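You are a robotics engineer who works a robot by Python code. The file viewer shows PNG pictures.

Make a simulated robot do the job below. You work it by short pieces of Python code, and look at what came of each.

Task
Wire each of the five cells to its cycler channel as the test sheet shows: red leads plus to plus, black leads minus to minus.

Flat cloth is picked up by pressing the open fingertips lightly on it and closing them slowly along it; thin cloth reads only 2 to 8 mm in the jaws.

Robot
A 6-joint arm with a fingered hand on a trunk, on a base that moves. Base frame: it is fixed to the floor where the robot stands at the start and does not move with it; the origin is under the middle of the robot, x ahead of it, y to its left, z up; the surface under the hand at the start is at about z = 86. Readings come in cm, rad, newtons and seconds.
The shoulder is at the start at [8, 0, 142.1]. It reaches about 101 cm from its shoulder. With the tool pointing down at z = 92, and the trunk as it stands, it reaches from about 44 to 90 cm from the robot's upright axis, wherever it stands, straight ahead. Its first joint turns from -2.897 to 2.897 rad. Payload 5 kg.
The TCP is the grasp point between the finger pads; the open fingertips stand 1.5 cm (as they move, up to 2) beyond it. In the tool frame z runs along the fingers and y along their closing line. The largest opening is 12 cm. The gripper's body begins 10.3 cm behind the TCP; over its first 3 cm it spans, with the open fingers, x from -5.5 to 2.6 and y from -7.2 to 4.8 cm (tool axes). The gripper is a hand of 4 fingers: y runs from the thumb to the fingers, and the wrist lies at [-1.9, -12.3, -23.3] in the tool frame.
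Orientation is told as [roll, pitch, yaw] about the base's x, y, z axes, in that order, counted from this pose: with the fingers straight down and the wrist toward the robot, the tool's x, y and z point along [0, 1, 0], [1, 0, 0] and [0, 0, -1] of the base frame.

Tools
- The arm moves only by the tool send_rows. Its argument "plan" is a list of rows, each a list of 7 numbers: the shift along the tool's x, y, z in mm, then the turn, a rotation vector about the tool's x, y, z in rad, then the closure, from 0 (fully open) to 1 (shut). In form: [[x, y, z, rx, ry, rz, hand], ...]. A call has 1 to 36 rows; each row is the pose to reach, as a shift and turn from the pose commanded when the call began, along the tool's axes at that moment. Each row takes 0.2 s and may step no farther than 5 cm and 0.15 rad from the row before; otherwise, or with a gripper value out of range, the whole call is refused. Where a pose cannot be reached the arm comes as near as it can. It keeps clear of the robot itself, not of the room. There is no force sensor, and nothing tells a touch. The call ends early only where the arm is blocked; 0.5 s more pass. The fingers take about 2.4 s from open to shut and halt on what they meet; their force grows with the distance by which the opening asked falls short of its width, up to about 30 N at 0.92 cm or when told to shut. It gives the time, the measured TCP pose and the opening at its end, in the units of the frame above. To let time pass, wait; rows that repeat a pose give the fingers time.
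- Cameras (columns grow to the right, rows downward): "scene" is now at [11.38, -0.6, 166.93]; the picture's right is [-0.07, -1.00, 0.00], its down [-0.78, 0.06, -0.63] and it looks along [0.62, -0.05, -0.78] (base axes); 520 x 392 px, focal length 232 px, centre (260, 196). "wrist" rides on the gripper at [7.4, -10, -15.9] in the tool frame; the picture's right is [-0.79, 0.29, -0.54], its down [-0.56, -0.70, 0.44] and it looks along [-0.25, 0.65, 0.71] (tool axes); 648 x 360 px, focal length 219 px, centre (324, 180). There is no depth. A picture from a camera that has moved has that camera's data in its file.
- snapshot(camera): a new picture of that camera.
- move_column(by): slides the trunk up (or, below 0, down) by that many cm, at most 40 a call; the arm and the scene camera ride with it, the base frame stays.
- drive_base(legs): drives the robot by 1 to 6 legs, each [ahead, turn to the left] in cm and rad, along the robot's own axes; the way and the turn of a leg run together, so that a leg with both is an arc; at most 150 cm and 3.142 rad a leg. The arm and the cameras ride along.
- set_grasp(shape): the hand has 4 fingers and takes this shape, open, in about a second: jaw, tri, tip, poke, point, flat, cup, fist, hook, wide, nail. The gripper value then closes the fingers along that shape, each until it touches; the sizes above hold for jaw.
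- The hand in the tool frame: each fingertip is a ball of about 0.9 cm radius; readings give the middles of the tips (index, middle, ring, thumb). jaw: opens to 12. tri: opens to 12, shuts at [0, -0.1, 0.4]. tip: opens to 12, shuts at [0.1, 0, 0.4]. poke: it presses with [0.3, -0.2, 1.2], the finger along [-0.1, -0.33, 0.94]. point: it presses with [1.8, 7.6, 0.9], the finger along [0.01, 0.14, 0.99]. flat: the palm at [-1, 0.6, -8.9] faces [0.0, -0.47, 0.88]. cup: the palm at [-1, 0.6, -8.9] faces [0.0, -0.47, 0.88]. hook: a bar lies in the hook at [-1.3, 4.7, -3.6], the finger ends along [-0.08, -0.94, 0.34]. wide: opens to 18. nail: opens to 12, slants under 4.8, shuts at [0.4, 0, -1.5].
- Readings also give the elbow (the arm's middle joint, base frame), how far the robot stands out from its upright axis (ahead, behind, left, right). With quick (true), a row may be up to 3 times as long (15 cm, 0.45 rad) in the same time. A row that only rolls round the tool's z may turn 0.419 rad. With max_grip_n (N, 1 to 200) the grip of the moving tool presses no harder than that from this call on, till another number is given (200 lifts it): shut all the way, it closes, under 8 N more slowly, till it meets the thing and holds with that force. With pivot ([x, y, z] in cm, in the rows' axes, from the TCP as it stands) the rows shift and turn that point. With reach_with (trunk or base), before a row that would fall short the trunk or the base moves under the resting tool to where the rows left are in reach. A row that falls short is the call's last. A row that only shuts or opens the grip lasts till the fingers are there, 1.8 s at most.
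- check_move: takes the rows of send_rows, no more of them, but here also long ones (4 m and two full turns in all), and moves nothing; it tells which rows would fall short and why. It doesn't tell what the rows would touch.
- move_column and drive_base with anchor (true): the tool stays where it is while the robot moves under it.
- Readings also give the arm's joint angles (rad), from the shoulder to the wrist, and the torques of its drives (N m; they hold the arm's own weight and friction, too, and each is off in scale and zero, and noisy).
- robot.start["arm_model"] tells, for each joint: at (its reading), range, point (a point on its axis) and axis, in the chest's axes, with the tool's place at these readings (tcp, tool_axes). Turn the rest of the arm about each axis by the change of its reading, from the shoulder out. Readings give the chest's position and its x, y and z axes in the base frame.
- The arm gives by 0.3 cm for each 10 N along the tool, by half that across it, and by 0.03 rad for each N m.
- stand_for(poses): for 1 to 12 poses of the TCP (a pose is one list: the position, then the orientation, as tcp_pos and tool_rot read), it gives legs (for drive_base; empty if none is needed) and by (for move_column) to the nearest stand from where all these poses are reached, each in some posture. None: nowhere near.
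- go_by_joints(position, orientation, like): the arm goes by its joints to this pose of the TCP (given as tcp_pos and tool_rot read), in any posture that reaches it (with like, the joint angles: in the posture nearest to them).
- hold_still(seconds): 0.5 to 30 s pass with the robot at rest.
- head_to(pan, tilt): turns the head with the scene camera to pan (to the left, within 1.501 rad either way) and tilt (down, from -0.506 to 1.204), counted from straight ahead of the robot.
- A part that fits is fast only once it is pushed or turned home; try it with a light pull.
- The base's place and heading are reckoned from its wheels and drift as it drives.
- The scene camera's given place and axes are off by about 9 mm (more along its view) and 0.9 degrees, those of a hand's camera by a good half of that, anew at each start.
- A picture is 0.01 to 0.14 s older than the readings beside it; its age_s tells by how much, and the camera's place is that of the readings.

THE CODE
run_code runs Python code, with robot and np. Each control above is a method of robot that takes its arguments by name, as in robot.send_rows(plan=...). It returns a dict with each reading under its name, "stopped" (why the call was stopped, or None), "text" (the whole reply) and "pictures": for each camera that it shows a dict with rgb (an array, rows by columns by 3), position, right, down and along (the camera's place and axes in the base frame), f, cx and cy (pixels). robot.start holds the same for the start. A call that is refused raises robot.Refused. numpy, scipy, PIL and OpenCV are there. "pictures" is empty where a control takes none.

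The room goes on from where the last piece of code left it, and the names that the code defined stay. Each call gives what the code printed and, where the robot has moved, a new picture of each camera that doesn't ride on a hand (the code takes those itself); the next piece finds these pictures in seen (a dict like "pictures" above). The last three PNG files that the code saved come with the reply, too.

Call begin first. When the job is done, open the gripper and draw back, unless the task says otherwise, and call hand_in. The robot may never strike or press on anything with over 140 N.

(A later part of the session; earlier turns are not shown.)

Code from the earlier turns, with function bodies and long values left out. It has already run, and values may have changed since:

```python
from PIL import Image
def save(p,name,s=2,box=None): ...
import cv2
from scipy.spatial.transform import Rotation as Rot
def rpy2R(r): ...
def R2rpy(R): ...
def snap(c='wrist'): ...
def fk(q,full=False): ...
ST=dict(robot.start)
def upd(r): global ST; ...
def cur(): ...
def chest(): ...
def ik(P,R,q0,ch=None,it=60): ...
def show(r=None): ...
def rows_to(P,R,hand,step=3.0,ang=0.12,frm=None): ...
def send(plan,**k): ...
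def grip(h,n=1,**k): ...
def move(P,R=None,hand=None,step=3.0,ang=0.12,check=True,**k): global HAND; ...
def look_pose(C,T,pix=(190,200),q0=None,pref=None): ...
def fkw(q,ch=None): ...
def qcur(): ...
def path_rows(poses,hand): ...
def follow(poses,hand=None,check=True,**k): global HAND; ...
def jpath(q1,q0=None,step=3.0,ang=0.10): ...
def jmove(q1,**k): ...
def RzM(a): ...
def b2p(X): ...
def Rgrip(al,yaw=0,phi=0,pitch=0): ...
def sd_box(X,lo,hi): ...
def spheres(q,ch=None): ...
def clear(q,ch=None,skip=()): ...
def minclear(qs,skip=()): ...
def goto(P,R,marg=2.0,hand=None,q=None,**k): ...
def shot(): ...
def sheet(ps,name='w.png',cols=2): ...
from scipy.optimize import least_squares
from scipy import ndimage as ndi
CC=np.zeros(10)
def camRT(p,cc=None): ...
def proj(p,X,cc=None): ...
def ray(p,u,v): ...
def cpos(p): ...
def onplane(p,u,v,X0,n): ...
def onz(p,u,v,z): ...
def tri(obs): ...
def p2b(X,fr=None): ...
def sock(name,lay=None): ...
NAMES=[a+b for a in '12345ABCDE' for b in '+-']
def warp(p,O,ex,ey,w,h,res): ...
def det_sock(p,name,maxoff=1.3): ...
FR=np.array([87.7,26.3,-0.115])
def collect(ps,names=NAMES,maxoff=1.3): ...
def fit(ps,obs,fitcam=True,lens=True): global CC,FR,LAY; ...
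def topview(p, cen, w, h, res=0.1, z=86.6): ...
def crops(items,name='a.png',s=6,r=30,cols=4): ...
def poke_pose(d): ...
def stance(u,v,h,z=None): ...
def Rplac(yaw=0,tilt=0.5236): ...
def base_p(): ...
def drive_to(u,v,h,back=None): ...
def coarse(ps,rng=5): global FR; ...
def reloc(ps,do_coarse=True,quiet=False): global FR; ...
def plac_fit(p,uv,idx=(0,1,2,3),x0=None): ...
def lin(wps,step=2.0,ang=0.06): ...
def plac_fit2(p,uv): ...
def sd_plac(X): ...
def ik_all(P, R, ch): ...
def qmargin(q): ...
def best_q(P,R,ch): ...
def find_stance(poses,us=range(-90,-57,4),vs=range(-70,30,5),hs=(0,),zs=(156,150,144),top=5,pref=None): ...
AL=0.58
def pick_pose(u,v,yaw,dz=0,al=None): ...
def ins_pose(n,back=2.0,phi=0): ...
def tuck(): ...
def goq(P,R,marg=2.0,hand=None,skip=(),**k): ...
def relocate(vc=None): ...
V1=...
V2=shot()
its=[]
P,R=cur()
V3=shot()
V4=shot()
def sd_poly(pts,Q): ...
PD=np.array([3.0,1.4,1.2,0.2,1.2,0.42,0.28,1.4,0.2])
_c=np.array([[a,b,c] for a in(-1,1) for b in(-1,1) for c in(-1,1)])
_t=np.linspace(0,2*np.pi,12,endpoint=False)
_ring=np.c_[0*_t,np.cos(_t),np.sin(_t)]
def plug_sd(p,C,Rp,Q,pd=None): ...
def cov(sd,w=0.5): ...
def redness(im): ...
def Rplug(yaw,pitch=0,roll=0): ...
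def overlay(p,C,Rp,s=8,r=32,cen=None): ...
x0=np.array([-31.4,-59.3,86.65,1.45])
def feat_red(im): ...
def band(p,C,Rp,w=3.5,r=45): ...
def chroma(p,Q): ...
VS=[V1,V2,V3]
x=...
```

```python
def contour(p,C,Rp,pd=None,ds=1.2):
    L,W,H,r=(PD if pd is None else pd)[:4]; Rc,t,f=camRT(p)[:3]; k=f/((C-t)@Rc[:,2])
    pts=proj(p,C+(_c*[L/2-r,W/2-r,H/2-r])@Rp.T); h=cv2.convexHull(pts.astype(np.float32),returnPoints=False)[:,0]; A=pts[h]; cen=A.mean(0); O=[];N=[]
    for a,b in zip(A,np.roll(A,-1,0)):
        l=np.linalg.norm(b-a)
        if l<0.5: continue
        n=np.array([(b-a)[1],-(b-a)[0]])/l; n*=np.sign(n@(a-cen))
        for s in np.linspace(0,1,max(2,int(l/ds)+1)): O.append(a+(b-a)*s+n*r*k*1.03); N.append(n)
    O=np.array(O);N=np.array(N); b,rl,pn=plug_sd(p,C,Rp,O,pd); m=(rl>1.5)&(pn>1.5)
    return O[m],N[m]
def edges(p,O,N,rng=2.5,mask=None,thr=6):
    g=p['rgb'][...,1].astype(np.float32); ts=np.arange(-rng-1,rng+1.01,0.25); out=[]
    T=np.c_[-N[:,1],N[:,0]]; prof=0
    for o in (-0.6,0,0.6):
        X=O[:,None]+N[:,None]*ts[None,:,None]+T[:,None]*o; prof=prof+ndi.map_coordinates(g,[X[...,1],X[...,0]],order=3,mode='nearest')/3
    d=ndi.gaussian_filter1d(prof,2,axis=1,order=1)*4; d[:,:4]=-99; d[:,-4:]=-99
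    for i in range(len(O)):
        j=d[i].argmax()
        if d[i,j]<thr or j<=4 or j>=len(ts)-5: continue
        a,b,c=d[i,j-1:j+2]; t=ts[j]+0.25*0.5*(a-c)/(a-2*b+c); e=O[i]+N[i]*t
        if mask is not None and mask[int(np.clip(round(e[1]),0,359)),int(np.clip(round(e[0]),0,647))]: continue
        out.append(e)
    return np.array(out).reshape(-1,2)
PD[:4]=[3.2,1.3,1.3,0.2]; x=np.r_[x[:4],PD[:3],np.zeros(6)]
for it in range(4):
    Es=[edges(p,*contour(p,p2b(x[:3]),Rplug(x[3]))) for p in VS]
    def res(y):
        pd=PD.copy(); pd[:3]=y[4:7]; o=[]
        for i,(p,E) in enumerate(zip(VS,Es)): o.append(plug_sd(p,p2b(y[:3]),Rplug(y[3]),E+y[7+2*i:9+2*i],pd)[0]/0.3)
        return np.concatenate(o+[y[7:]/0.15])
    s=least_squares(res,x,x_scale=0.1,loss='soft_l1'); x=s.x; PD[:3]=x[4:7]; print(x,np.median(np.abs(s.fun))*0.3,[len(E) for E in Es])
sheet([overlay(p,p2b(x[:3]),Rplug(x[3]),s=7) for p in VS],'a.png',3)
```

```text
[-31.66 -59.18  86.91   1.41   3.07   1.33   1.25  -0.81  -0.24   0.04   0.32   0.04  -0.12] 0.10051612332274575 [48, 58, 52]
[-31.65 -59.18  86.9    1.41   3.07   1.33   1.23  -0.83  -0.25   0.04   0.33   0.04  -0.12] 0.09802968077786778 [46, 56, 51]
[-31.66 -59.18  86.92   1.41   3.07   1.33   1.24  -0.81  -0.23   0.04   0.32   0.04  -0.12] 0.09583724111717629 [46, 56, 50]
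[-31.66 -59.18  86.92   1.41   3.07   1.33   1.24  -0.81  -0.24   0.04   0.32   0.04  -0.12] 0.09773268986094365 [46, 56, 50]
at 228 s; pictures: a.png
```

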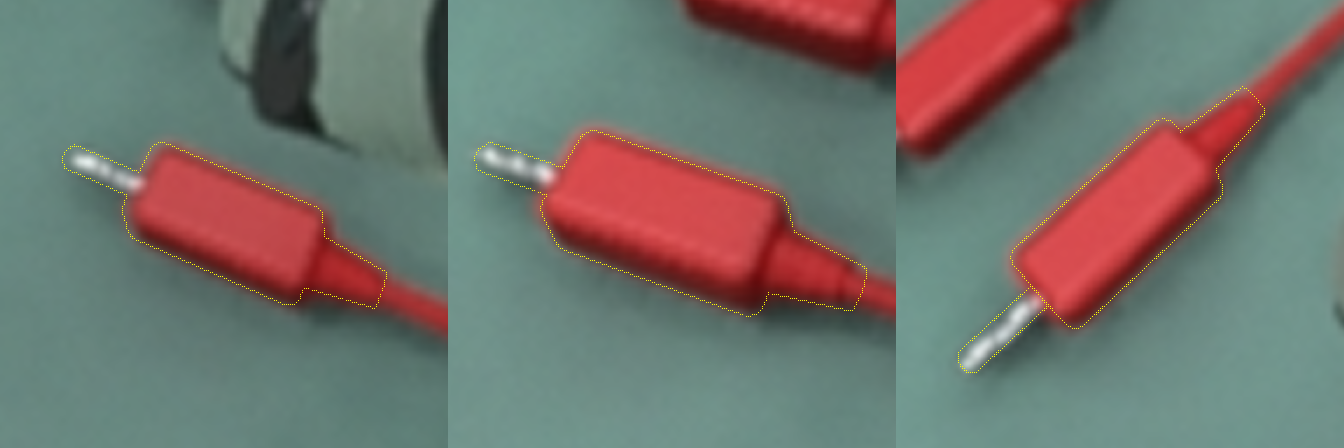

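```python
PD[:4]=[3.05,1.3,1.25,0.2]; ZT=86.2; ZP=86.85
def fit_table(p,u,v,yaw,mask=None):
    x=np.array([u,v,yaw],float)
    for rng in (5,4,2.5,2,2):
        E=edges(p,*contour(p,p2b([x[0],x[1],ZP]),Rplug(x[2])),rng=rng,mask=mask)
        if len(E)<8: return x,0,9
        s=least_squares(lambda y:plug_sd(p,p2b([y[0],y[1],ZP]),Rplug(y[2]),E)[0]/0.3,x,x_scale=0.1,loss='cauchy'); x=s.x
    return x,len(E),float(np.median(np.abs(s.fun))*0.3)
GC=np.array([0.07,-0.05,0.4])
def grasp_pose(x,dz=0,back=0.3,al=None):
    R=Rgrip(AL if al is None else al,x[2]); return p2b([x[0],x[1],ZT+0.9+dz])-Rplug(x[2])[:,0]*back-R@GC,R
xa,n,e=fit_table(V2,-28.0,-59.8,1.42); print(xa,n,e)
HAND=0.83; grip(0.83,1)
goq(*grasp_pose(xa,4.5,5),marg=2); V5=shot()
xa,n,e=fit_table(V5,*xa); print(xa,n,e,ST['finger_gap'])
follow(lin([grasp_pose(xa,3.0),grasp_pose(xa,1.2)],step=1.2)); V6=shot()
print('err',cur()[0]-grasp_pose(xa,1.2)[0],ST['fingertips'])
sheet([overlay(p,p2b([xa[0],xa[1],ZP]),Rplug(xa[2]),s=7,r=45) for p in (V5,V6)],'a.png',2)
```

```text
[-27.94 -59.74   1.41] 50 0.10168379498553781
too near {'table': (1.4, 'tip'), 'cycler': (27.6, 'fing'), 'wall': (43.4, 'fing'), 'plac': (6.3, 'hand')}
[-27.98 -59.75   1.41] 48 0.03709421994436791 2.18
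err [-0.02 -0.02 -0.04] [[0.09, 1.9, 0.57], [-1.24, -0.4, -5.51], [-3.35, -0.77, -6.55], [0.01, -2.07, 0.25]]
at 234 s; pictures: scene, a.png
```

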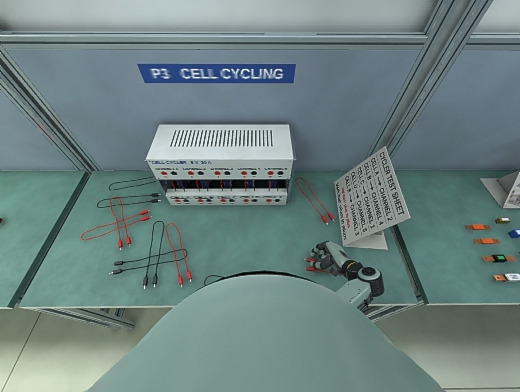

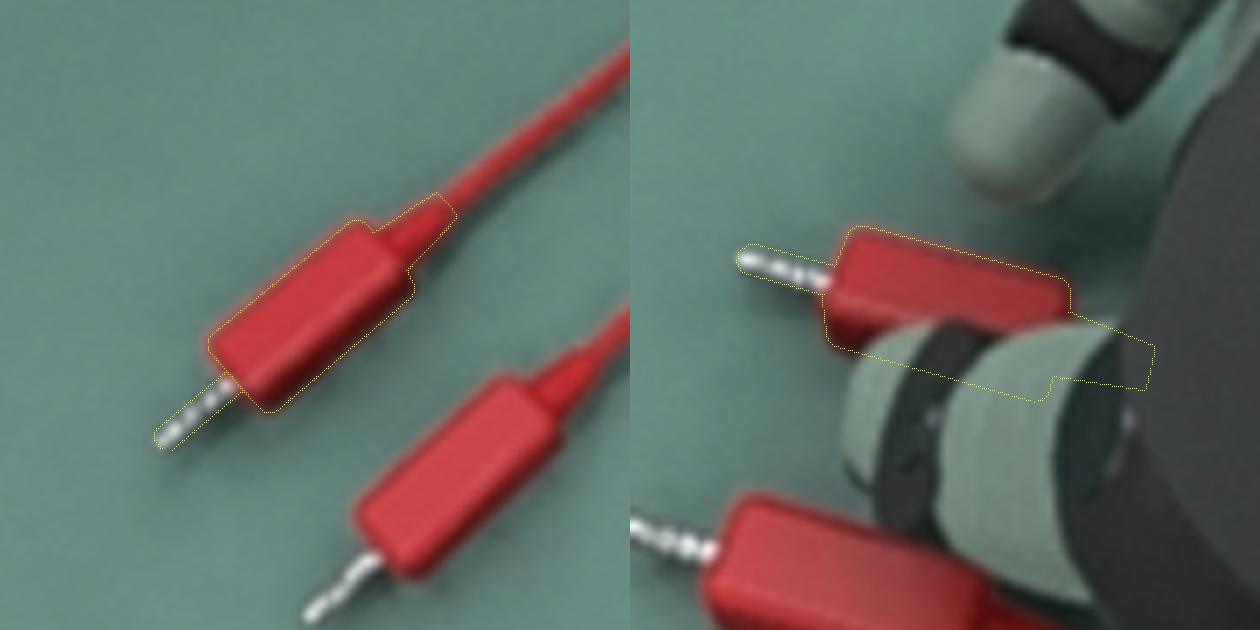

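```python
class Halt(Exception): pass
def must(r):
    if r is None or r is False or (isinstance(r,dict) and r['stopped']): raise Halt('move failed')
    return r
tq=lambda: np.array(ST['joint torques'])
t0=tq()
must(follow(lin([grasp_pose(xa,-0.05)],step=0.5))); V7=shot(); print('err',cur()[0]-grasp_pose(xa,0)[0],ST['fingertips'],tq()-t0)
HAND=1.0; grip(1.0,3,max_grip_n=30); V8=shot(); print(ST['finger_gap'],ST['fingertips'],tq()-t0)
must(follow(lin([grasp_pose(xa,1.5)],step=0.5)+[grasp_pose(xa,d) for d in (3,4.5,6)])); V9=shot(); print(ST['finger_gap'],ST['fingertips'])
C8=p2b([xa[0],xa[1],ZP]); P8,R8=V8['tcp']; Ct=R8.T@(C8-P8); Rt=R8.T@Rplug(xa[2]); P9,R9=V9['tcp']; print(Ct)
cen=proj(V8,C8)
sheet([overlay(V7,C8,Rplug(xa[2]),s=6,r=38,cen=cen),overlay(V8,C8,Rplug(xa[2]),s=6,r=38,cen=cen),overlay(V9,P9+R9@Ct,R9@Rt,s=6,r=38,cen=cen)],'a.png',3)
save(V9,'w.png',2)
```

```text
err [ 0.04 -0.21  0.04] [[0.09, 1.9, 0.57], [-1.24, -0.4, -5.51], [-3.35, -0.77, -6.55], [0.07, -2.11, 0.35]] [ 0.03  0.55 -0.47 -3.2  -0.55  0.31 -0.22]
0.83 [[0.14, 1.26, 0.42], [-1.1, -0.29, -6.86], [-3.35, -0.61, -7.69], [0.19, -1.43, 0.28]] [ 0.15  0.71 -0.01 -2.46 -0.49  0.06  0.03]
0.92 [[0.17, 1.24, 0.56], [-1.02, -0.19, -6.97], [-3.3, -0.48, -7.9], [0.04, -1.48, 0.29]]
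[ 0.29 -0.14  0.85]
at 240 s; pictures: scene, a.png, w.png
```

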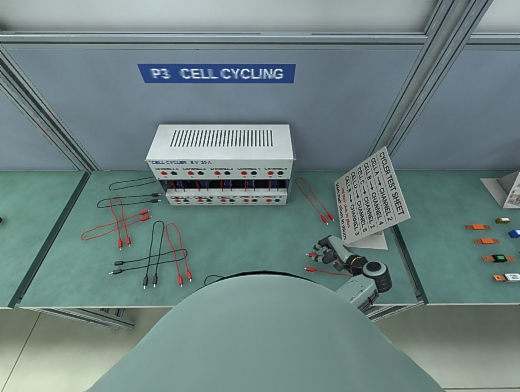

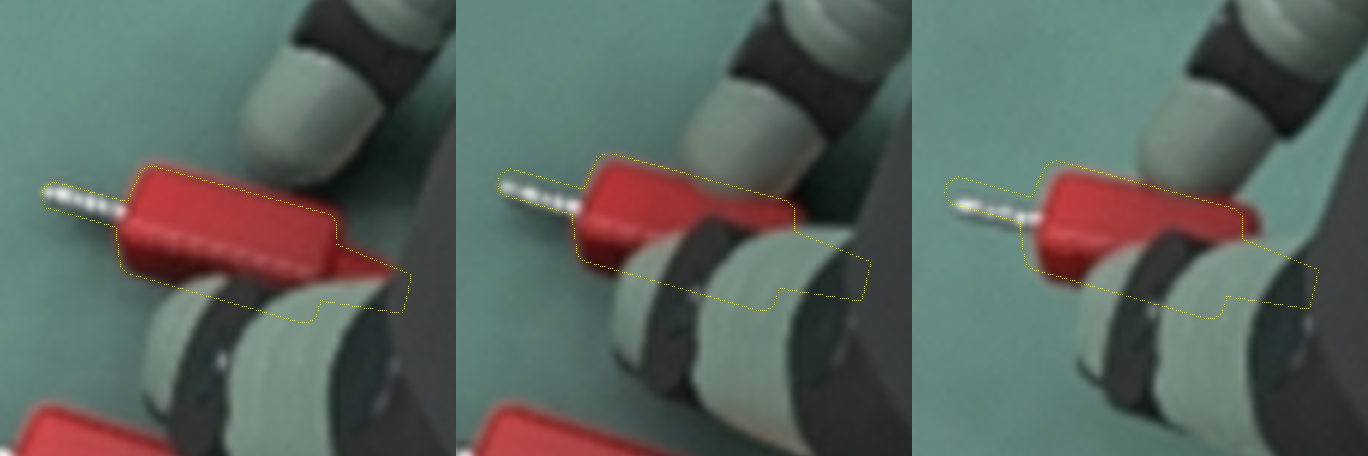

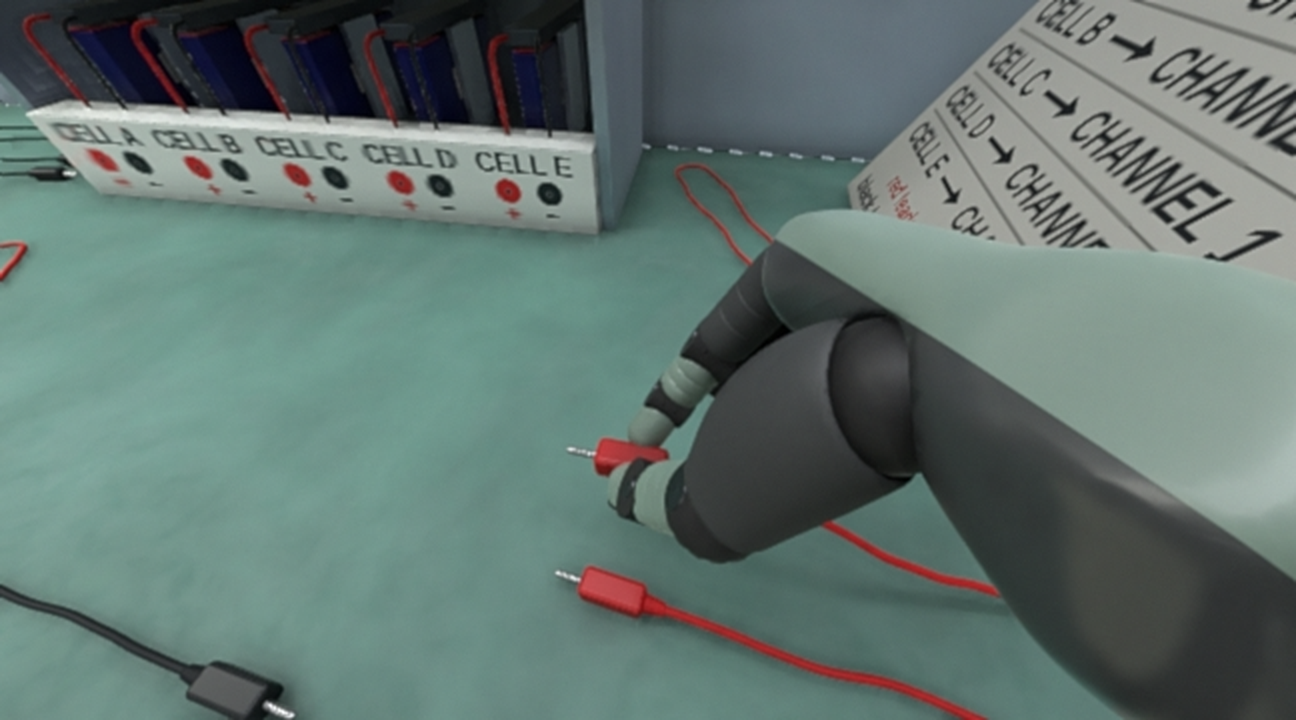

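```python
must(goq(p2b([-22,-52,96]),Rgrip(AL,0.8),marg=2))
must(goq(p2b([-10,-43.2,91]),Rgrip(AL,0),marg=2)); H1=shot(); show(); print(ST['finger_gap'],ST['fingertips'])
def avgshot(n=3):
    p=shot(); ims=[p['rgb'].astype(float)]+[snap()['rgb'].astype(float) for i in range(n-1)]
    p['rgb']=np.round(np.mean(ims,0)).astype(np.uint8); return p
H1=avgshot()
def zoom(p,box=(265,195,365,270),s=12,grid=10):
    x0,y0,x1,y1=box; M=np.array([[s,0,-s*x0],[0,s,-s*y0]],float); im=cv2.warpAffine(p['rgb'],M,((x1-x0)*s,(y1-y0)*s),flags=cv2.INTER_CUBIC)
    if grid:
        for x in range((x0//grid+1)*grid,x1,grid): cv2.line(im,((x-x0)*s,0),((x-x0)*s,8),(255,255,0)); cv2.putText(im,str(x),((x-x0)*s-12,22),0,0.4,(255,255,0))
        for y in range((y0//grid+1)*grid,y1,grid): cv2.line(im,(0,(y-y0)*s),(8,(y-y0)*s),(255,255,0)); cv2.putText(im,str(y),(10,(y-y0)*s+4),0,0.4,(255,255,0))
    return im
Image.fromarray(zoom(H1)).save('a.png'); save(H1,'w.png',2)
```

```text
too near {'table': (0.4, 'tip'), 'cycler': (8.9, 'tip'), 'wall': (28.9, 'tip'), 'plac': (18.5, 'hand')}
Traceback (most recent call last):
  File "code48", line 3, in <module>
    must(goq(p2b([-10,-43.2,91]),Rgrip(AL,0),marg=2)); H1=shot(); show(); print(ST['finger_gap'],ST['fingertips'])
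    ~~~~^^^^^^^^^^^^^^^^^^^^^^^^^^^^^^^^^^^^^^^^^^^^^
  File "code47", line 4, in must
    if r is None or r is False or (isinstance(r,dict) and r['stopped']): raise Halt('move failed')
                                                                         ^^^^^^^^^^^^^^^^^^^^^^^^^
Halt: move failed
at 242 s; pictures: scene
```

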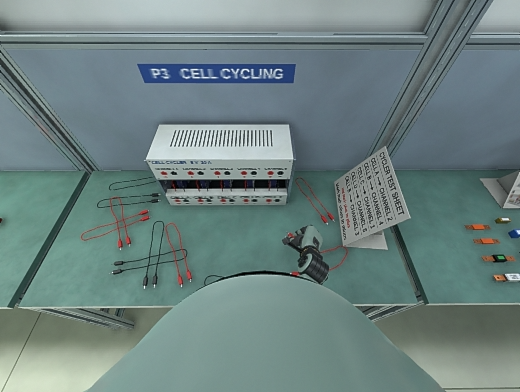

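```python
def golin(wps,marg=1.5,step=2.5,ang=0.1,skip=(),hand=None,**k):
    ps=lin(wps,step,ang); ch=chest(); qs=[best_q(P,R,ch) for P,R in ps]
    if any(q is None for q in qs): raise Halt('out of reach')
    Q=np.array(qs)
    if np.abs(Q[:,5]).max()>2.0 or np.abs(Q[:,6]).max()>2.99 or np.abs(Q[:,4]).max()>2.85 or (len(Q)>1 and np.abs(np.diff(Q,axis=0)).max()>0.9): raise Halt('joint limits %s'%Q[[0,len(Q)//2,-1]])
    o=minclear(qs,skip)
    if min(v[0] for v in o.values())<marg: raise Halt('too near %s'%o)
    return must(follow(ps,hand=hand,**k))
golin([(p2b([-10,-43.2,91.5]),Rgrip(AL,0))]); show(); print(ST['finger_gap'],ST['fingertips'])
def avgshot(n=3):
    p=shot(); ims=[p['rgb'].astype(float)]+[snap()['rgb'].astype(float) for i in range(n-1)]
    p['rgb']=np.round(np.mean(ims,0)).astype(np.uint8); return p
H1=avgshot()
def zoom(p,box=(265,195,365,270),s=12,grid=10):
    x0,y0,x1,y1=box; M=np.array([[s,0,-s*x0],[0,s,-s*y0]],float); im=cv2.warpAffine(p['rgb'],M,((x1-x0)*s,(y1-y0)*s),flags=cv2.INTER_CUBIC)
    if grid:
        for x in range((x0//grid+1)*grid,x1,grid): cv2.line(im,((x-x0)*s,0),((x-x0)*s,8),(255,255,0)); cv2.putText(im,str(x),((x-x0)*s-12,22),0,0.4,(255,255,0))
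        for y in range((y0//grid+1)*grid,y1,grid): cv2.line(im,(0,(y-y0)*s),(8,(y-y0)*s),(255,255,0)); cv2.putText(im,str(y),(10,(y-y0)*s+4),0,0.4,(255,255,0))
    return im
Image.fromarray(zoom(H1)).save('a.png'); save(H1,'w.png',2)
```

```text
t 244.0 tcp [72.27, -15.81, 91.35] rot [0.578, -0.012, -1.667] gap 0.8 q [-0.192, 0.099, 0.0, 1.412, -0.813, -1.199, 2.129] elbow [25.22, -4.44, 115.72] stop None
0.8 [[0.17, 1.24, 0.56], [-1.09, -0.18, -6.94], [-3.3, -0.48, -7.9], [0.28, -1.35, 0.33]]
at 245 s; pictures: scene, a.png, w.png
```

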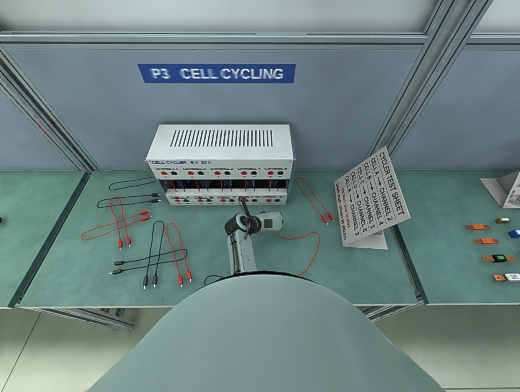

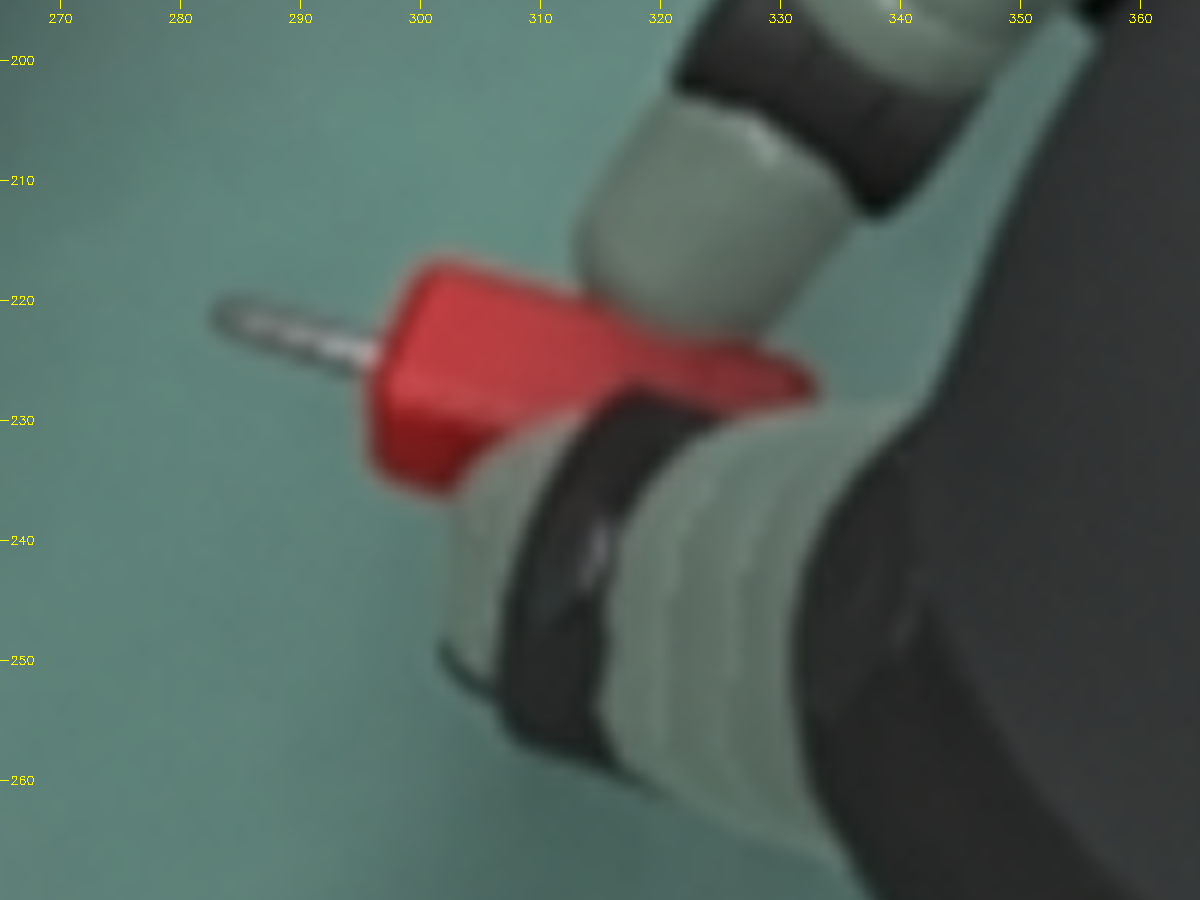

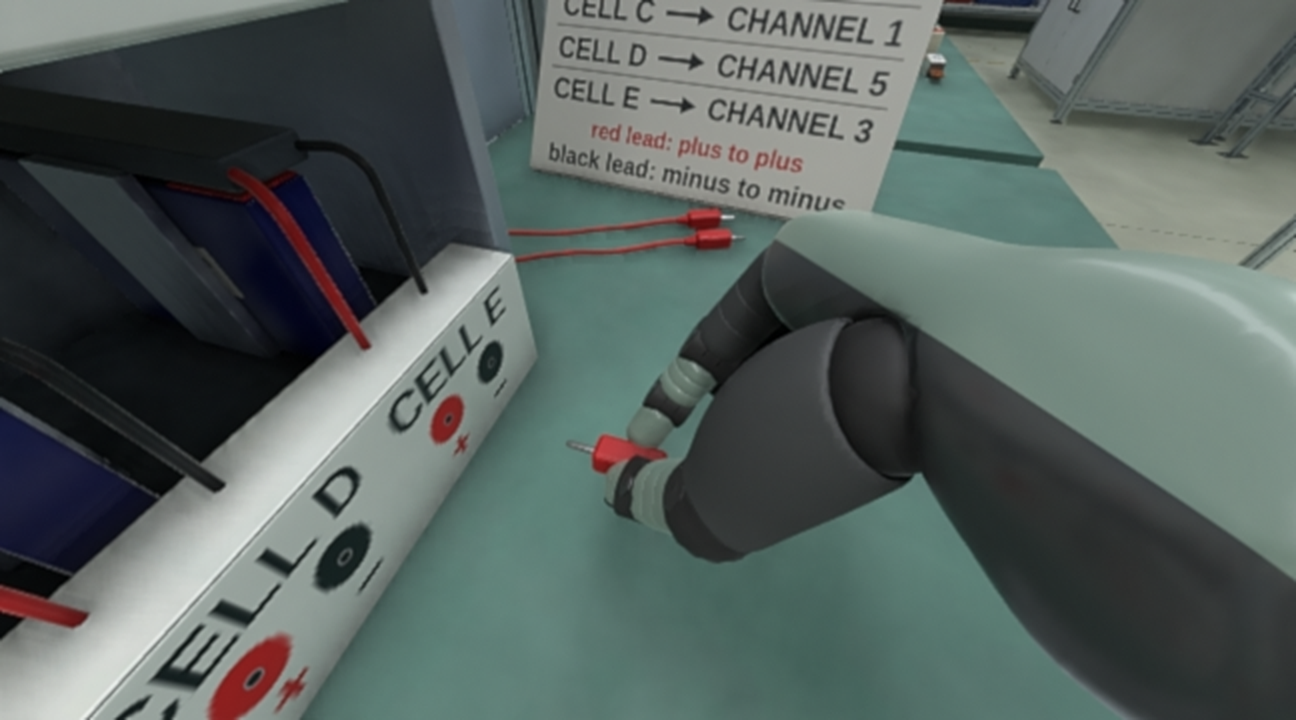

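```python
HM=np.zeros((360,648),np.uint8)
cv2.fillPoly(HM,[np.array([[300,237],[302,232],[308,228],[317,225],[328,227],[345,226],[380,226],[380,300],[300,300]])],1)
cv2.fillPoly(HM,[np.array([[312,224],[311,205],[340,195],[340,215],[329,225]])],1)
def RN(al): return Rgrip(al).T@Rplug(0)      # nominal plug axes in the tool frame
def plug_from(x,al):   # x: offset in nominal plug axes (3), yaw, pitch, roll
    N=RN(al); Rt=N@Rot.from_euler('ZYX',x[3:6]).as_matrix(); return N@x[:3],Rt
def pin_obs(p,C,Rp):
    im=p['rgb'].astype(float); f=(im[...,1]-im[...,0])/(im[...,1]+im[...,0]+20)
    a=proj(p,C+Rp[:,0]*PD[0]/2); b=proj(p,C+Rp[:,0]*(PD[0]/2+PD[7])); L=np.linalg.norm(b-a); t=(b-a)/L; n=np.array([-t[1],t[0]])
    ts=np.arange(-7,7.01,0.25); pts=[]
    for s in np.arange(5,L-1.5,1.0):
        X=a+t*s+ts[:,None]*n; pr=ndi.map_coordinates(f,[X[:,1],X[:,0]],order=1); bg=np.interp(ts,[-6.5,6.5],[pr[:5].mean(),pr[-5:].mean()])
        if min(bg)<0.06: continue
        w=np.clip(bg-pr,0,None); w=np.clip(w-0.3*w.max(),0,None)
        if w.sum()>0: pts.append(a+t*s+n*(w@ts)/w.sum())
    pts=np.array(pts).reshape(-1,2); end=None
    if len(pts)>=3:
        off=((pts-a)@n)[-3:].mean(); ss=np.arange(L-6,L+7,0.25); X=a+ss[:,None]*t+n*off; pr=ndi.map_coordinates(f,[X[:,1],X[:,0]],order=1)
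        lo,hi=pr[:8].mean(),pr[-8:].mean()
        if hi-lo>0.03: end=a+t*(ss[0]+0.25*np.clip((hi-pr)/(hi-lo),0,1).sum())+n*off
    return pts,end
def fit_hand(p,x0,al=None,xprior=None,verbose=True):
    al=AL if al is None else al; P,R=p['tcp']; N=RN(al); ft=np.array(p['st']['fingertips']); ti,tt=N.T@ft[0],N.T@ft[3]; mid=(ti+tt)/2
    yaw_f=np.arctan2(ti[0]-tt[0],tt[1]-ti[1]); xp=x0 if xprior is None else xprior; x=x0.copy()
    def W(y):
        c,Rt=plug_from(y,al); return P+R@c,R@Rt
    for rng in (4,3,2,2):
        E=edges(p,*contour(p,*W(x)),rng=rng,mask=HM); pts,end=pin_obs(p,*W(x))
        def res(y):
            C,Rp=W(y); o=[plug_sd(p,C,Rp,E)[0]/0.45] if len(E) else []
            a=proj(p,C+Rp[:,0]*PD[0]/2); b=proj(p,C+Rp[:,0]*(PD[0]/2+PD[7])); t=(b-a)/np.linalg.norm(b-a); n=np.array([-t[1],t[0]])
            o.append((pts-a)@n/0.6)
            if end is not None: o.append([((end-b)@t-ENDB)/0.7])
            ax=Rot.from_euler('ZYX',y[3:6]).as_matrix()[:,0]; at=y[:3]+ax*(mid[0]-y[0])
            o.append([(at[1]-mid[1])/0.07,(y[2]-xp[2])/0.15,(y[0]-xp[0])/0.3,(y[3]-0.6*yaw_f)/0.05,(y[4]-xp[4])/0.07,y[5]/0.1])
            return np.concatenate(o)
        s=least_squares(res,x,x_scale=0.1,loss='soft_l1'); x=s.x
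    Cv=np.linalg.inv(s.jac.T@s.jac); tipf=lambda y:y[:3]+Rot.from_euler('ZYX',y[3:6]).as_matrix()[:,0]*(PD[0]/2+PD[7])
    J=np.array([(tipf(x+d*1e-4)-tipf(x))/1e-4 for d in np.eye(6)]).T
    if verbose:
      with np.printoptions(precision=3): print('inhand',x,'tip',tipf(x),'sd',np.sqrt(np.diag(J@Cv@J.T)),'nE',len(E),len(pts),'rms',np.sqrt((s.fun**2).mean()).round(2),'yaw_f',round(yaw_f,3),'mid',mid,'end',None if end is None else round(s.fun[-7]*0.7,2))
    return x
ENDB=0.0
xg=np.r_[RN(AL).T@Ct,0,0,0]; print(xg)
for p in (V8,V9,H1): xh=fit_hand(p,xg)
for p in (V5,V6,V7):
    pts,end=pin_obs(p,C8,Rplug(xa[2])); a=proj(p,C8+Rplug(xa[2])[:,0]*PD[0]/2); b=proj(p,C8+Rplug(xa[2])[:,0]*(PD[0]/2+PD[7])); t=(b-a)/np.linalg.norm(b-a); print(((pts-a)@[-t[1],t[0]]).mean(),(end-b)@t)
def hand_ov(p,x,al=None,**k):
    c,Rt=plug_from(x,AL if al is None else al); P,R=p['tcp']; return overlay(p,P+R@c,R@Rt,cen=(302,226),**k)
Image.fromarray(hand_ov(H1,xh,s=10,r=36)).save('a.png')
for n in ('E+','E-','D+','D-'): print(n,det_sock(H1,n))
```

```text
[ 0.71  0.14 -0.55  0.    0.    0.  ]
inhand [ 0.634  0.158 -0.666  0.016 -0.014  0.012] tip [ 3.558  0.204 -0.626] sd [0.047 0.111 0.199] nE 17 9 rms 0.38 yaw_f 0.013 mid [ 0.33   0.085 -0.202] end 0.79
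inhand [ 0.466  0.13  -0.548  0.074 -0.    -0.026] tip [ 3.383  0.347 -0.547] sd [0.035 0.098 0.173] nE 17 9 rms 0.35 yaw_f 0.094 mid [ 0.321  0.12  -0.298] end 0.96
inhand [ 0.49   0.119 -0.318 -0.007 -0.02   0.029] tip [ 3.415  0.098 -0.261] sd [0.057 0.117 0.213] nE 19 9 rms 0.4 yaw_f 0.05 mid [ 0.38   0.2   -0.169] end -0.18
-0.03612972352315509 0.60654348125072
-0.4215538259485876 0.7985626045667148
0.4687788923524423 0.6588312601672037
E+ (array([223.51, 209.03]), array([ 0.03, -0.1 ]), array([1.15, 1.21]))
E- (array([244.97, 180.65]), array([ 0.04, -0.08]), array([1.13, 1.2 ]))
D+ None
D- (array([171.84, 277.79]), array([ 0.03, -0.11]), array([1.15, 1.22]))
at 245 s; pictures: a.png
```

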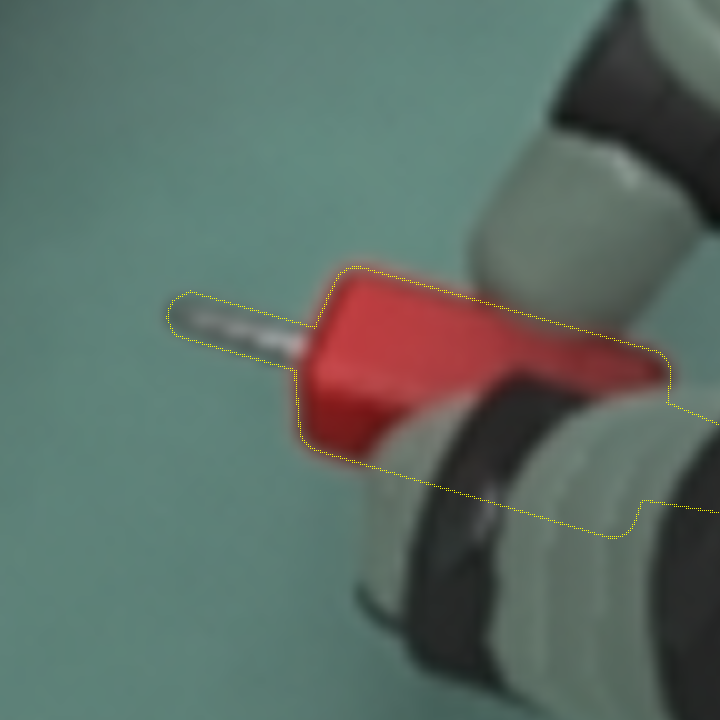

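```python
ENDB=0.5; FULL=set()
def sock_tool(p,name,skip=()):
    obs=[(n,d[0]) for n in NAMES if n not in FULL and n not in skip for d in [det_sock(p,n,0.6)] if d is not None]
    T=sock(name); sig=np.array([.0015]*3+[.07]*3)
    def res(x):
        c=CC.copy(); c[:6]+=x*sig
        return np.concatenate([x]+[(proj(p,p2b(sock(n)),c)-uv)/(0.15+0.015*np.linalg.norm(sock(n)-T)) for n,uv in obs])
    x=least_squares(res,np.zeros(6),loss='soft_l1').x; c=CC.copy(); c[:6]+=x*sig
    R1,t1=camRT(p,c)[:2]; R0_,t0_=camRT(p)[:2]
    return t0_+R0_@(R1.T@(p2b(T)-t1)),[n for n,_ in obs]     # socket in the base frame as this picture sees it
TL_=PD[0]/2+PD[7]
def tip_w(p,x,al=None):
    c,Rt=plug_from(x,AL if al is None else al); P,R=p['tcp']; return P+R@(c+Rt[:,0]*TL_),R@Rt
def rel(d,rv=(0,0,0),step=0.5,rep=0,**k):
    # shift d (panel axes, cm) and turn rv (panel axes) from the commanded pose
    R=cur()[1]; dt=R.T@RzM(FR[2])@np.array(d,float); rt=R.T@RzM(FR[2])@np.array(rv,float)
    n=int(max(1,np.ceil(np.linalg.norm(dt)/step),np.ceil(np.linalg.norm(rt)/0.05)))
    rows=[list(map(float,np.r_[dt*10*i/n,rt*i/n,HAND])) for i in range(1,n+1)]
    return send(rows+rows[-1:]*rep,**k)
def gap(p,x,name,skip=()):
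    S,ns=sock_tool(p,name,skip); T,Rp=tip_w(p,x); return RzM(FR[2]).T@(S-T),ns
def view_ins(p,x,name,s=8):
    im=zoom(p,(255,190,345,260),s,0); S,_=sock_tool(p,name); T,Rp=tip_w(p,x)
    f=lambda X:tuple(np.round((proj(p,X)-[255,190])*s).astype(int).tolist())
    cv2.drawMarker(im,f(S),(0,255,255),0,9,1); cv2.drawMarker(im,f(T),(255,255,0),0,9,1); cv2.line(im,f(S-RzM(FR[2])[:,0]*0.5),f(S-RzM(FR[2])[:,0]*2.2),(0,255,255),1); return im
xh=np.array([0.47,0.13,-0.45,0.02,-0.01,0.0])
g,ns=gap(H1,xh,'E+'); print(g,ns)
rel(g-[1.1,0,0],step=1.5); I1=avgshot(); xh1=fit_hand(I1,xh,xprior=xg); g,ns=gap(I1,xh1,'E+'); print(g,ns)
Image.fromarray(view_ins(I1,xh1,'E+',10)).save('a.png')
```

```text
[ 6.51 -0.15 -0.8 ] ['D-', 'E+', 'E-']
inhand [ 0.749  0.218 -0.566  0.071  0.004  0.008] tip [ 3.667  0.425 -0.578] sd [0.029 0.086 0.149] nE 19 7 rms 0.13 yaw_f 0.126 mid [ 0.483  0.195 -0.162] end None
[ 1.14 -0.2  -0.03] ['D-', 'E+', 'E-']
at 246 s; pictures: scene, a.png
```

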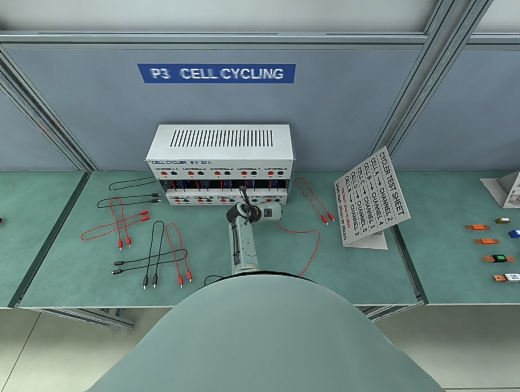

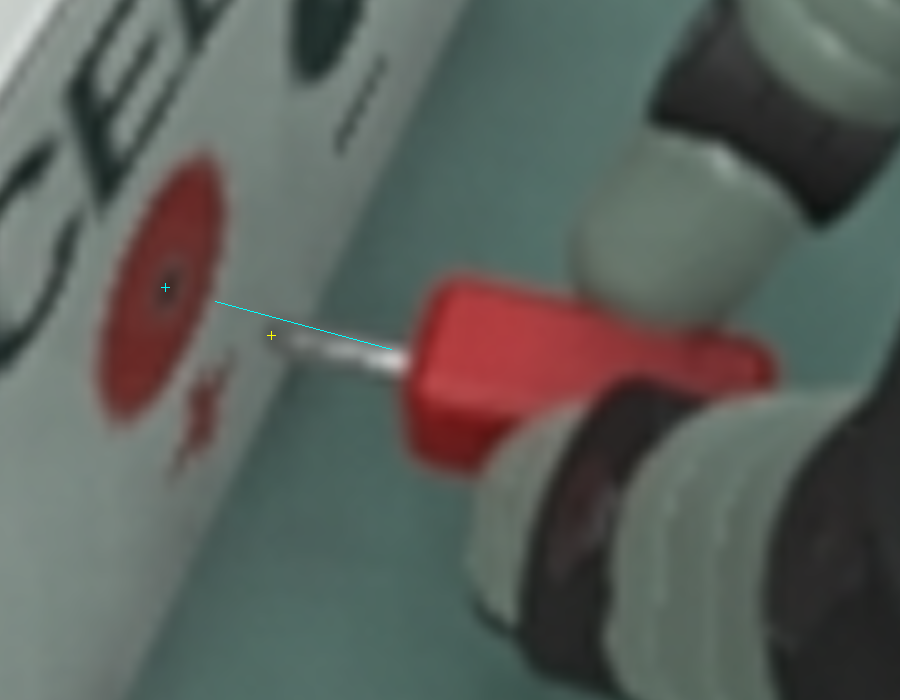

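```python
for i in range(3):
    p=avgshot(2); xh1=fit_hand(p,xh1,xprior=xg); print(ST['fingertips'][0],ST['fingertips'][3],gap(p,xh1,'E+')[0])
g,_=gap(p,xh1,'E+')
rel(g-[0.6,0,0]); I2=avgshot(); xh2=fit_hand(I2,xh1,xprior=xg); g,ns=gap(I2,xh2,'E+',skip=('E+',)); print(g,ns,ST['fingertips'][0],ST['fingertips'][3])
Image.fromarray(view_ins(I2,xh2,'E+',10)).save('a.png')
```

```text
inhand [ 0.753  0.2   -0.595  0.071  0.003  0.021] tip [ 3.67   0.408 -0.604] sd [0.03  0.087 0.151] nE 19 8 rms 0.19 yaw_f 0.095 mid [ 0.528  0.16  -0.222] end None
[0.42, 1.15, 0.55] [0.22, -1.47, 0.4] [ 1.14 -0.18 -0.01]
inhand [ 0.752  0.161 -0.422  0.053 -0.013  0.04 ] tip [ 3.672  0.315 -0.384] sd [0.033 0.091 0.159] nE 21 7 rms 0.24 yaw_f 0.095 mid [ 0.528  0.16  -0.222] end None
[0.42, 1.15, 0.55] [0.22, -1.47, 0.4] [ 1.1  -0.13 -0.06]
inhand [ 0.745  0.158 -0.437  0.052 -0.012  0.037] tip [ 3.666  0.31  -0.402] sd [0.032 0.09  0.156] nE 21 7 rms 0.22 yaw_f 0.095 mid [ 0.528  0.16  -0.222] end None
[0.42, 1.15, 0.55] [0.22, -1.47, 0.4] [ 1.1  -0.13 -0.05]
inhand [ 0.668  0.183 -0.536  0.03  -0.025  0.08 ] tip [ 3.591  0.27  -0.461] sd [0.039 0.113 0.192] nE 18 1 rms 0.3 yaw_f 0.08 mid [ 0.547  0.165 -0.215] end None
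[0.5  0.21 0.01] ['D-', 'E-'] [0.42, 1.15, 0.55] [0.26, -1.48, 0.41]
at 249 s; pictures: scene, a.png
```

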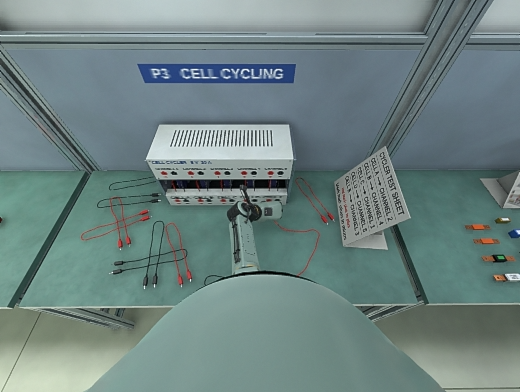

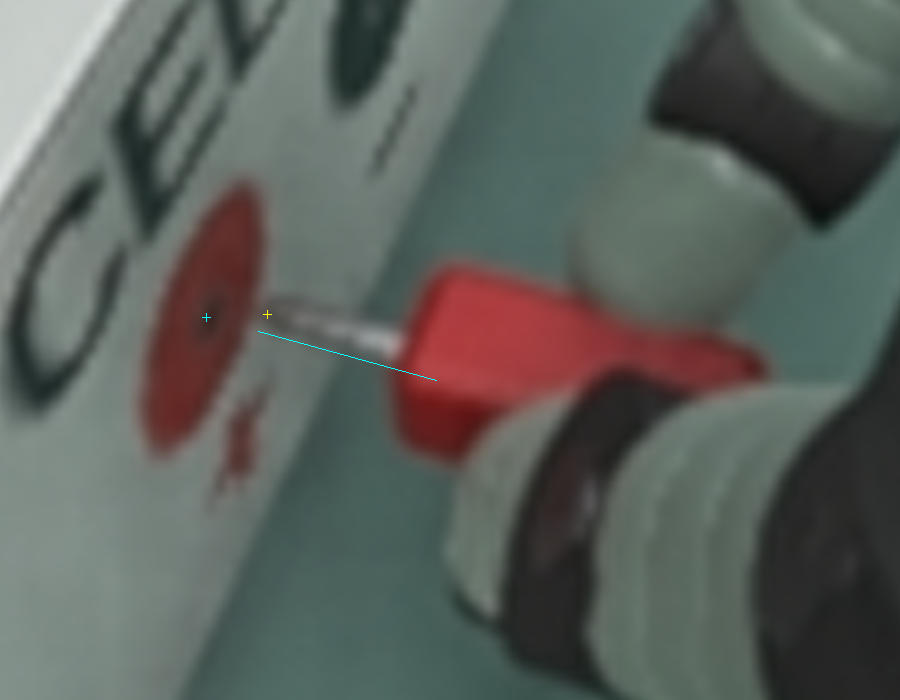

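```python
ims=[]; x_=xh2; t0=tq()
for d in ([0.25,0.17,0.0],[0.3,0,0],[0.3,0,0],[0.3,0,0]):
    r=rel(d,step=0.3); p=avgshot(2); x_=fit_hand(p,x_,xprior=xg); g,ns=gap(p,x_,'E+',skip=('E+',)); print('gap',g,'tcp',b2p(cur()[0]),ST['fingertips'][0],ST['fingertips'][3],tq()-t0)
    ims.append(view_ins(p,x_,'E+',7))
sheet(ims,'a.png',2)
```

```text
inhand [ 0.802  0.1   -0.218 -0.008 -0.024  0.032] tip [ 3.726  0.075 -0.149] sd [0.051 0.129 0.224] nE 20 0 rms 0.51 yaw_f 0.038 mid [ 0.604  0.15  -0.137] end None
gap [ 0.34 -0.03 -0.23] tcp [ -3.94 -43.27  90.6 ] [0.42, 1.15, 0.55] [0.44, -1.45, 0.34] [ 0.19 -0.06  1.1   1.49 -0.04  0.01  0.04]
inhand [ 0.91   0.216 -0.645  0.008 -0.055  0.171] tip [ 3.83   0.241 -0.483] sd [0.051 0.127 0.236] nE 22 0 rms 0.87 yaw_f 0.038 mid [ 0.604  0.15  -0.137] end None
gap [-0.16  0.02 -0.08] tcp [ -3.57 -43.28  90.62] [0.42, 1.15, 0.55] [0.44, -1.45, 0.34] [ 1.6   0.72 -0.49 -0.05 -0.11 -0.05 -0.13]
inhand [ 0.803  0.133 -0.26   0.019 -0.06   0.035] tip [ 3.722  0.187 -0.084] sd [0.056 0.144 0.251] nE 20 0 rms 0.53 yaw_f 0.095 mid [ 0.591  0.19  -0.109] end None
gap [-0.24 -0.11 -0.31] tcp [ -3.44 -43.34  90.6 ] [0.55, 1.19, 0.48] [0.32, -1.57, 0.35] [-0.71  1.39 -0.07  0.4  -0.03  0.57 -0.02]
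inhand [ 0.499  0.11  -0.282 -0.027 -0.018 -0.025] tip [ 3.422  0.03  -0.229] sd [0.078 0.175 0.306] nE 19 0 rms 0.62 yaw_f 0.052 mid [ 0.329  0.245 -0.274] end None
gap [-0.42 -0.1  -0.24] tcp [ -2.93 -43.18  90.62] [0.21, 1.01, 0.4] [0.04, -1.5, 0.42] [ 2.15 -2.28 -0.3  -0.92  0.02 -0.71 -0.23]
at 255 s; pictures: scene, a.png
```

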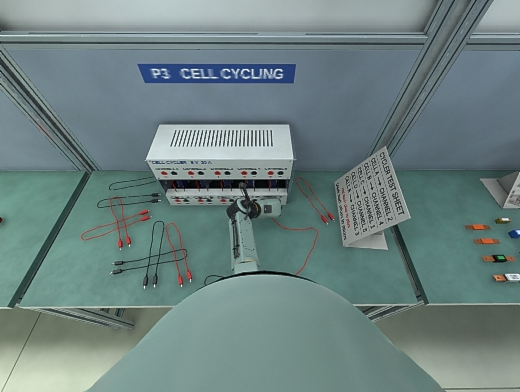

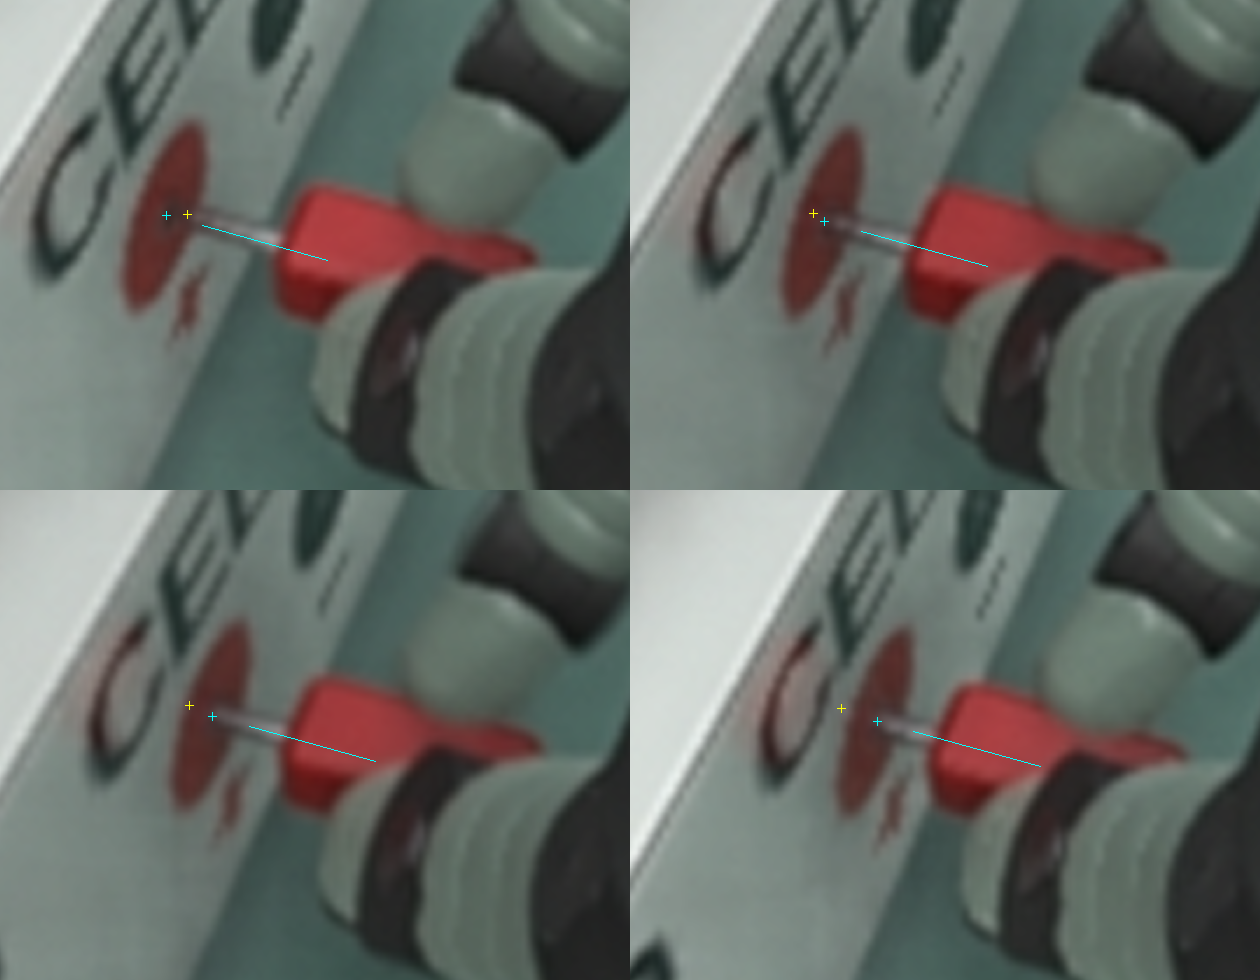

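```python
ims=[]
for d in ([0.3,0,0],[0.3,0,0],[0.3,0,0],[0.3,0,0]):
    r=rel(d,step=0.3); p=avgshot(2); x_=fit_hand(p,x_,xprior=xg,verbose=False); g,ns=gap(p,x_,'E+',skip=('E+',)); print('gap',g,x_,'tcp',b2p(cur()[0]),ST['fingertips'][0],ST['fingertips'][3],tq()-t0)
    ims.append(view_ins(p,x_,'E+',7))
    if ST['fingertips'][0][0]<-0.6: break
sheet(ims,'a.png',2)
```

```text
gap [-0.46 -0.03 -0.09] [ 0.52  0.15 -0.39 -0.02  0.01 -0.  ] tcp [ -2.87 -43.31  90.64] [0.16, 1.08, 0.37] [0.18, -1.5, 0.32] [ 1.4   1.66 -0.03 -0.14 -0.19 -0.06 -0.16]
gap [-0.65  0.04 -0.02] [ 0.32  0.15 -0.54 -0.   -0.   -0.01] tcp [ -2.6  -43.27  90.63] [0.16, 1.08, 0.37] [0.11, -1.4, 0.3] [ 0.98  1.37  0.45 -0.33 -0.25  0.3  -0.04]
gap [-0.75 -0.03 -0.15] [ 0.55  0.15 -0.53  0.01 -0.01 -0.01] tcp [ -2.58 -43.27  90.75] [0.16, 1.08, 0.37] [0.02, -1.4, 0.26] [ 2.44  3.77  0.48  0.25 -0.33  1.05  0.01]
gap [-0.79 -0.11 -0.25] [ 0.41  0.15 -0.53  0.02  0.   -0.02] tcp [ -2.45 -43.24  90.85] [0.16, 1.08, 0.37] [0.02, -1.4, 0.26] [ 1.93  5.12  0.43  1.4  -0.59  1.68  0.19]
at 258 s; pictures: scene, a.png
```

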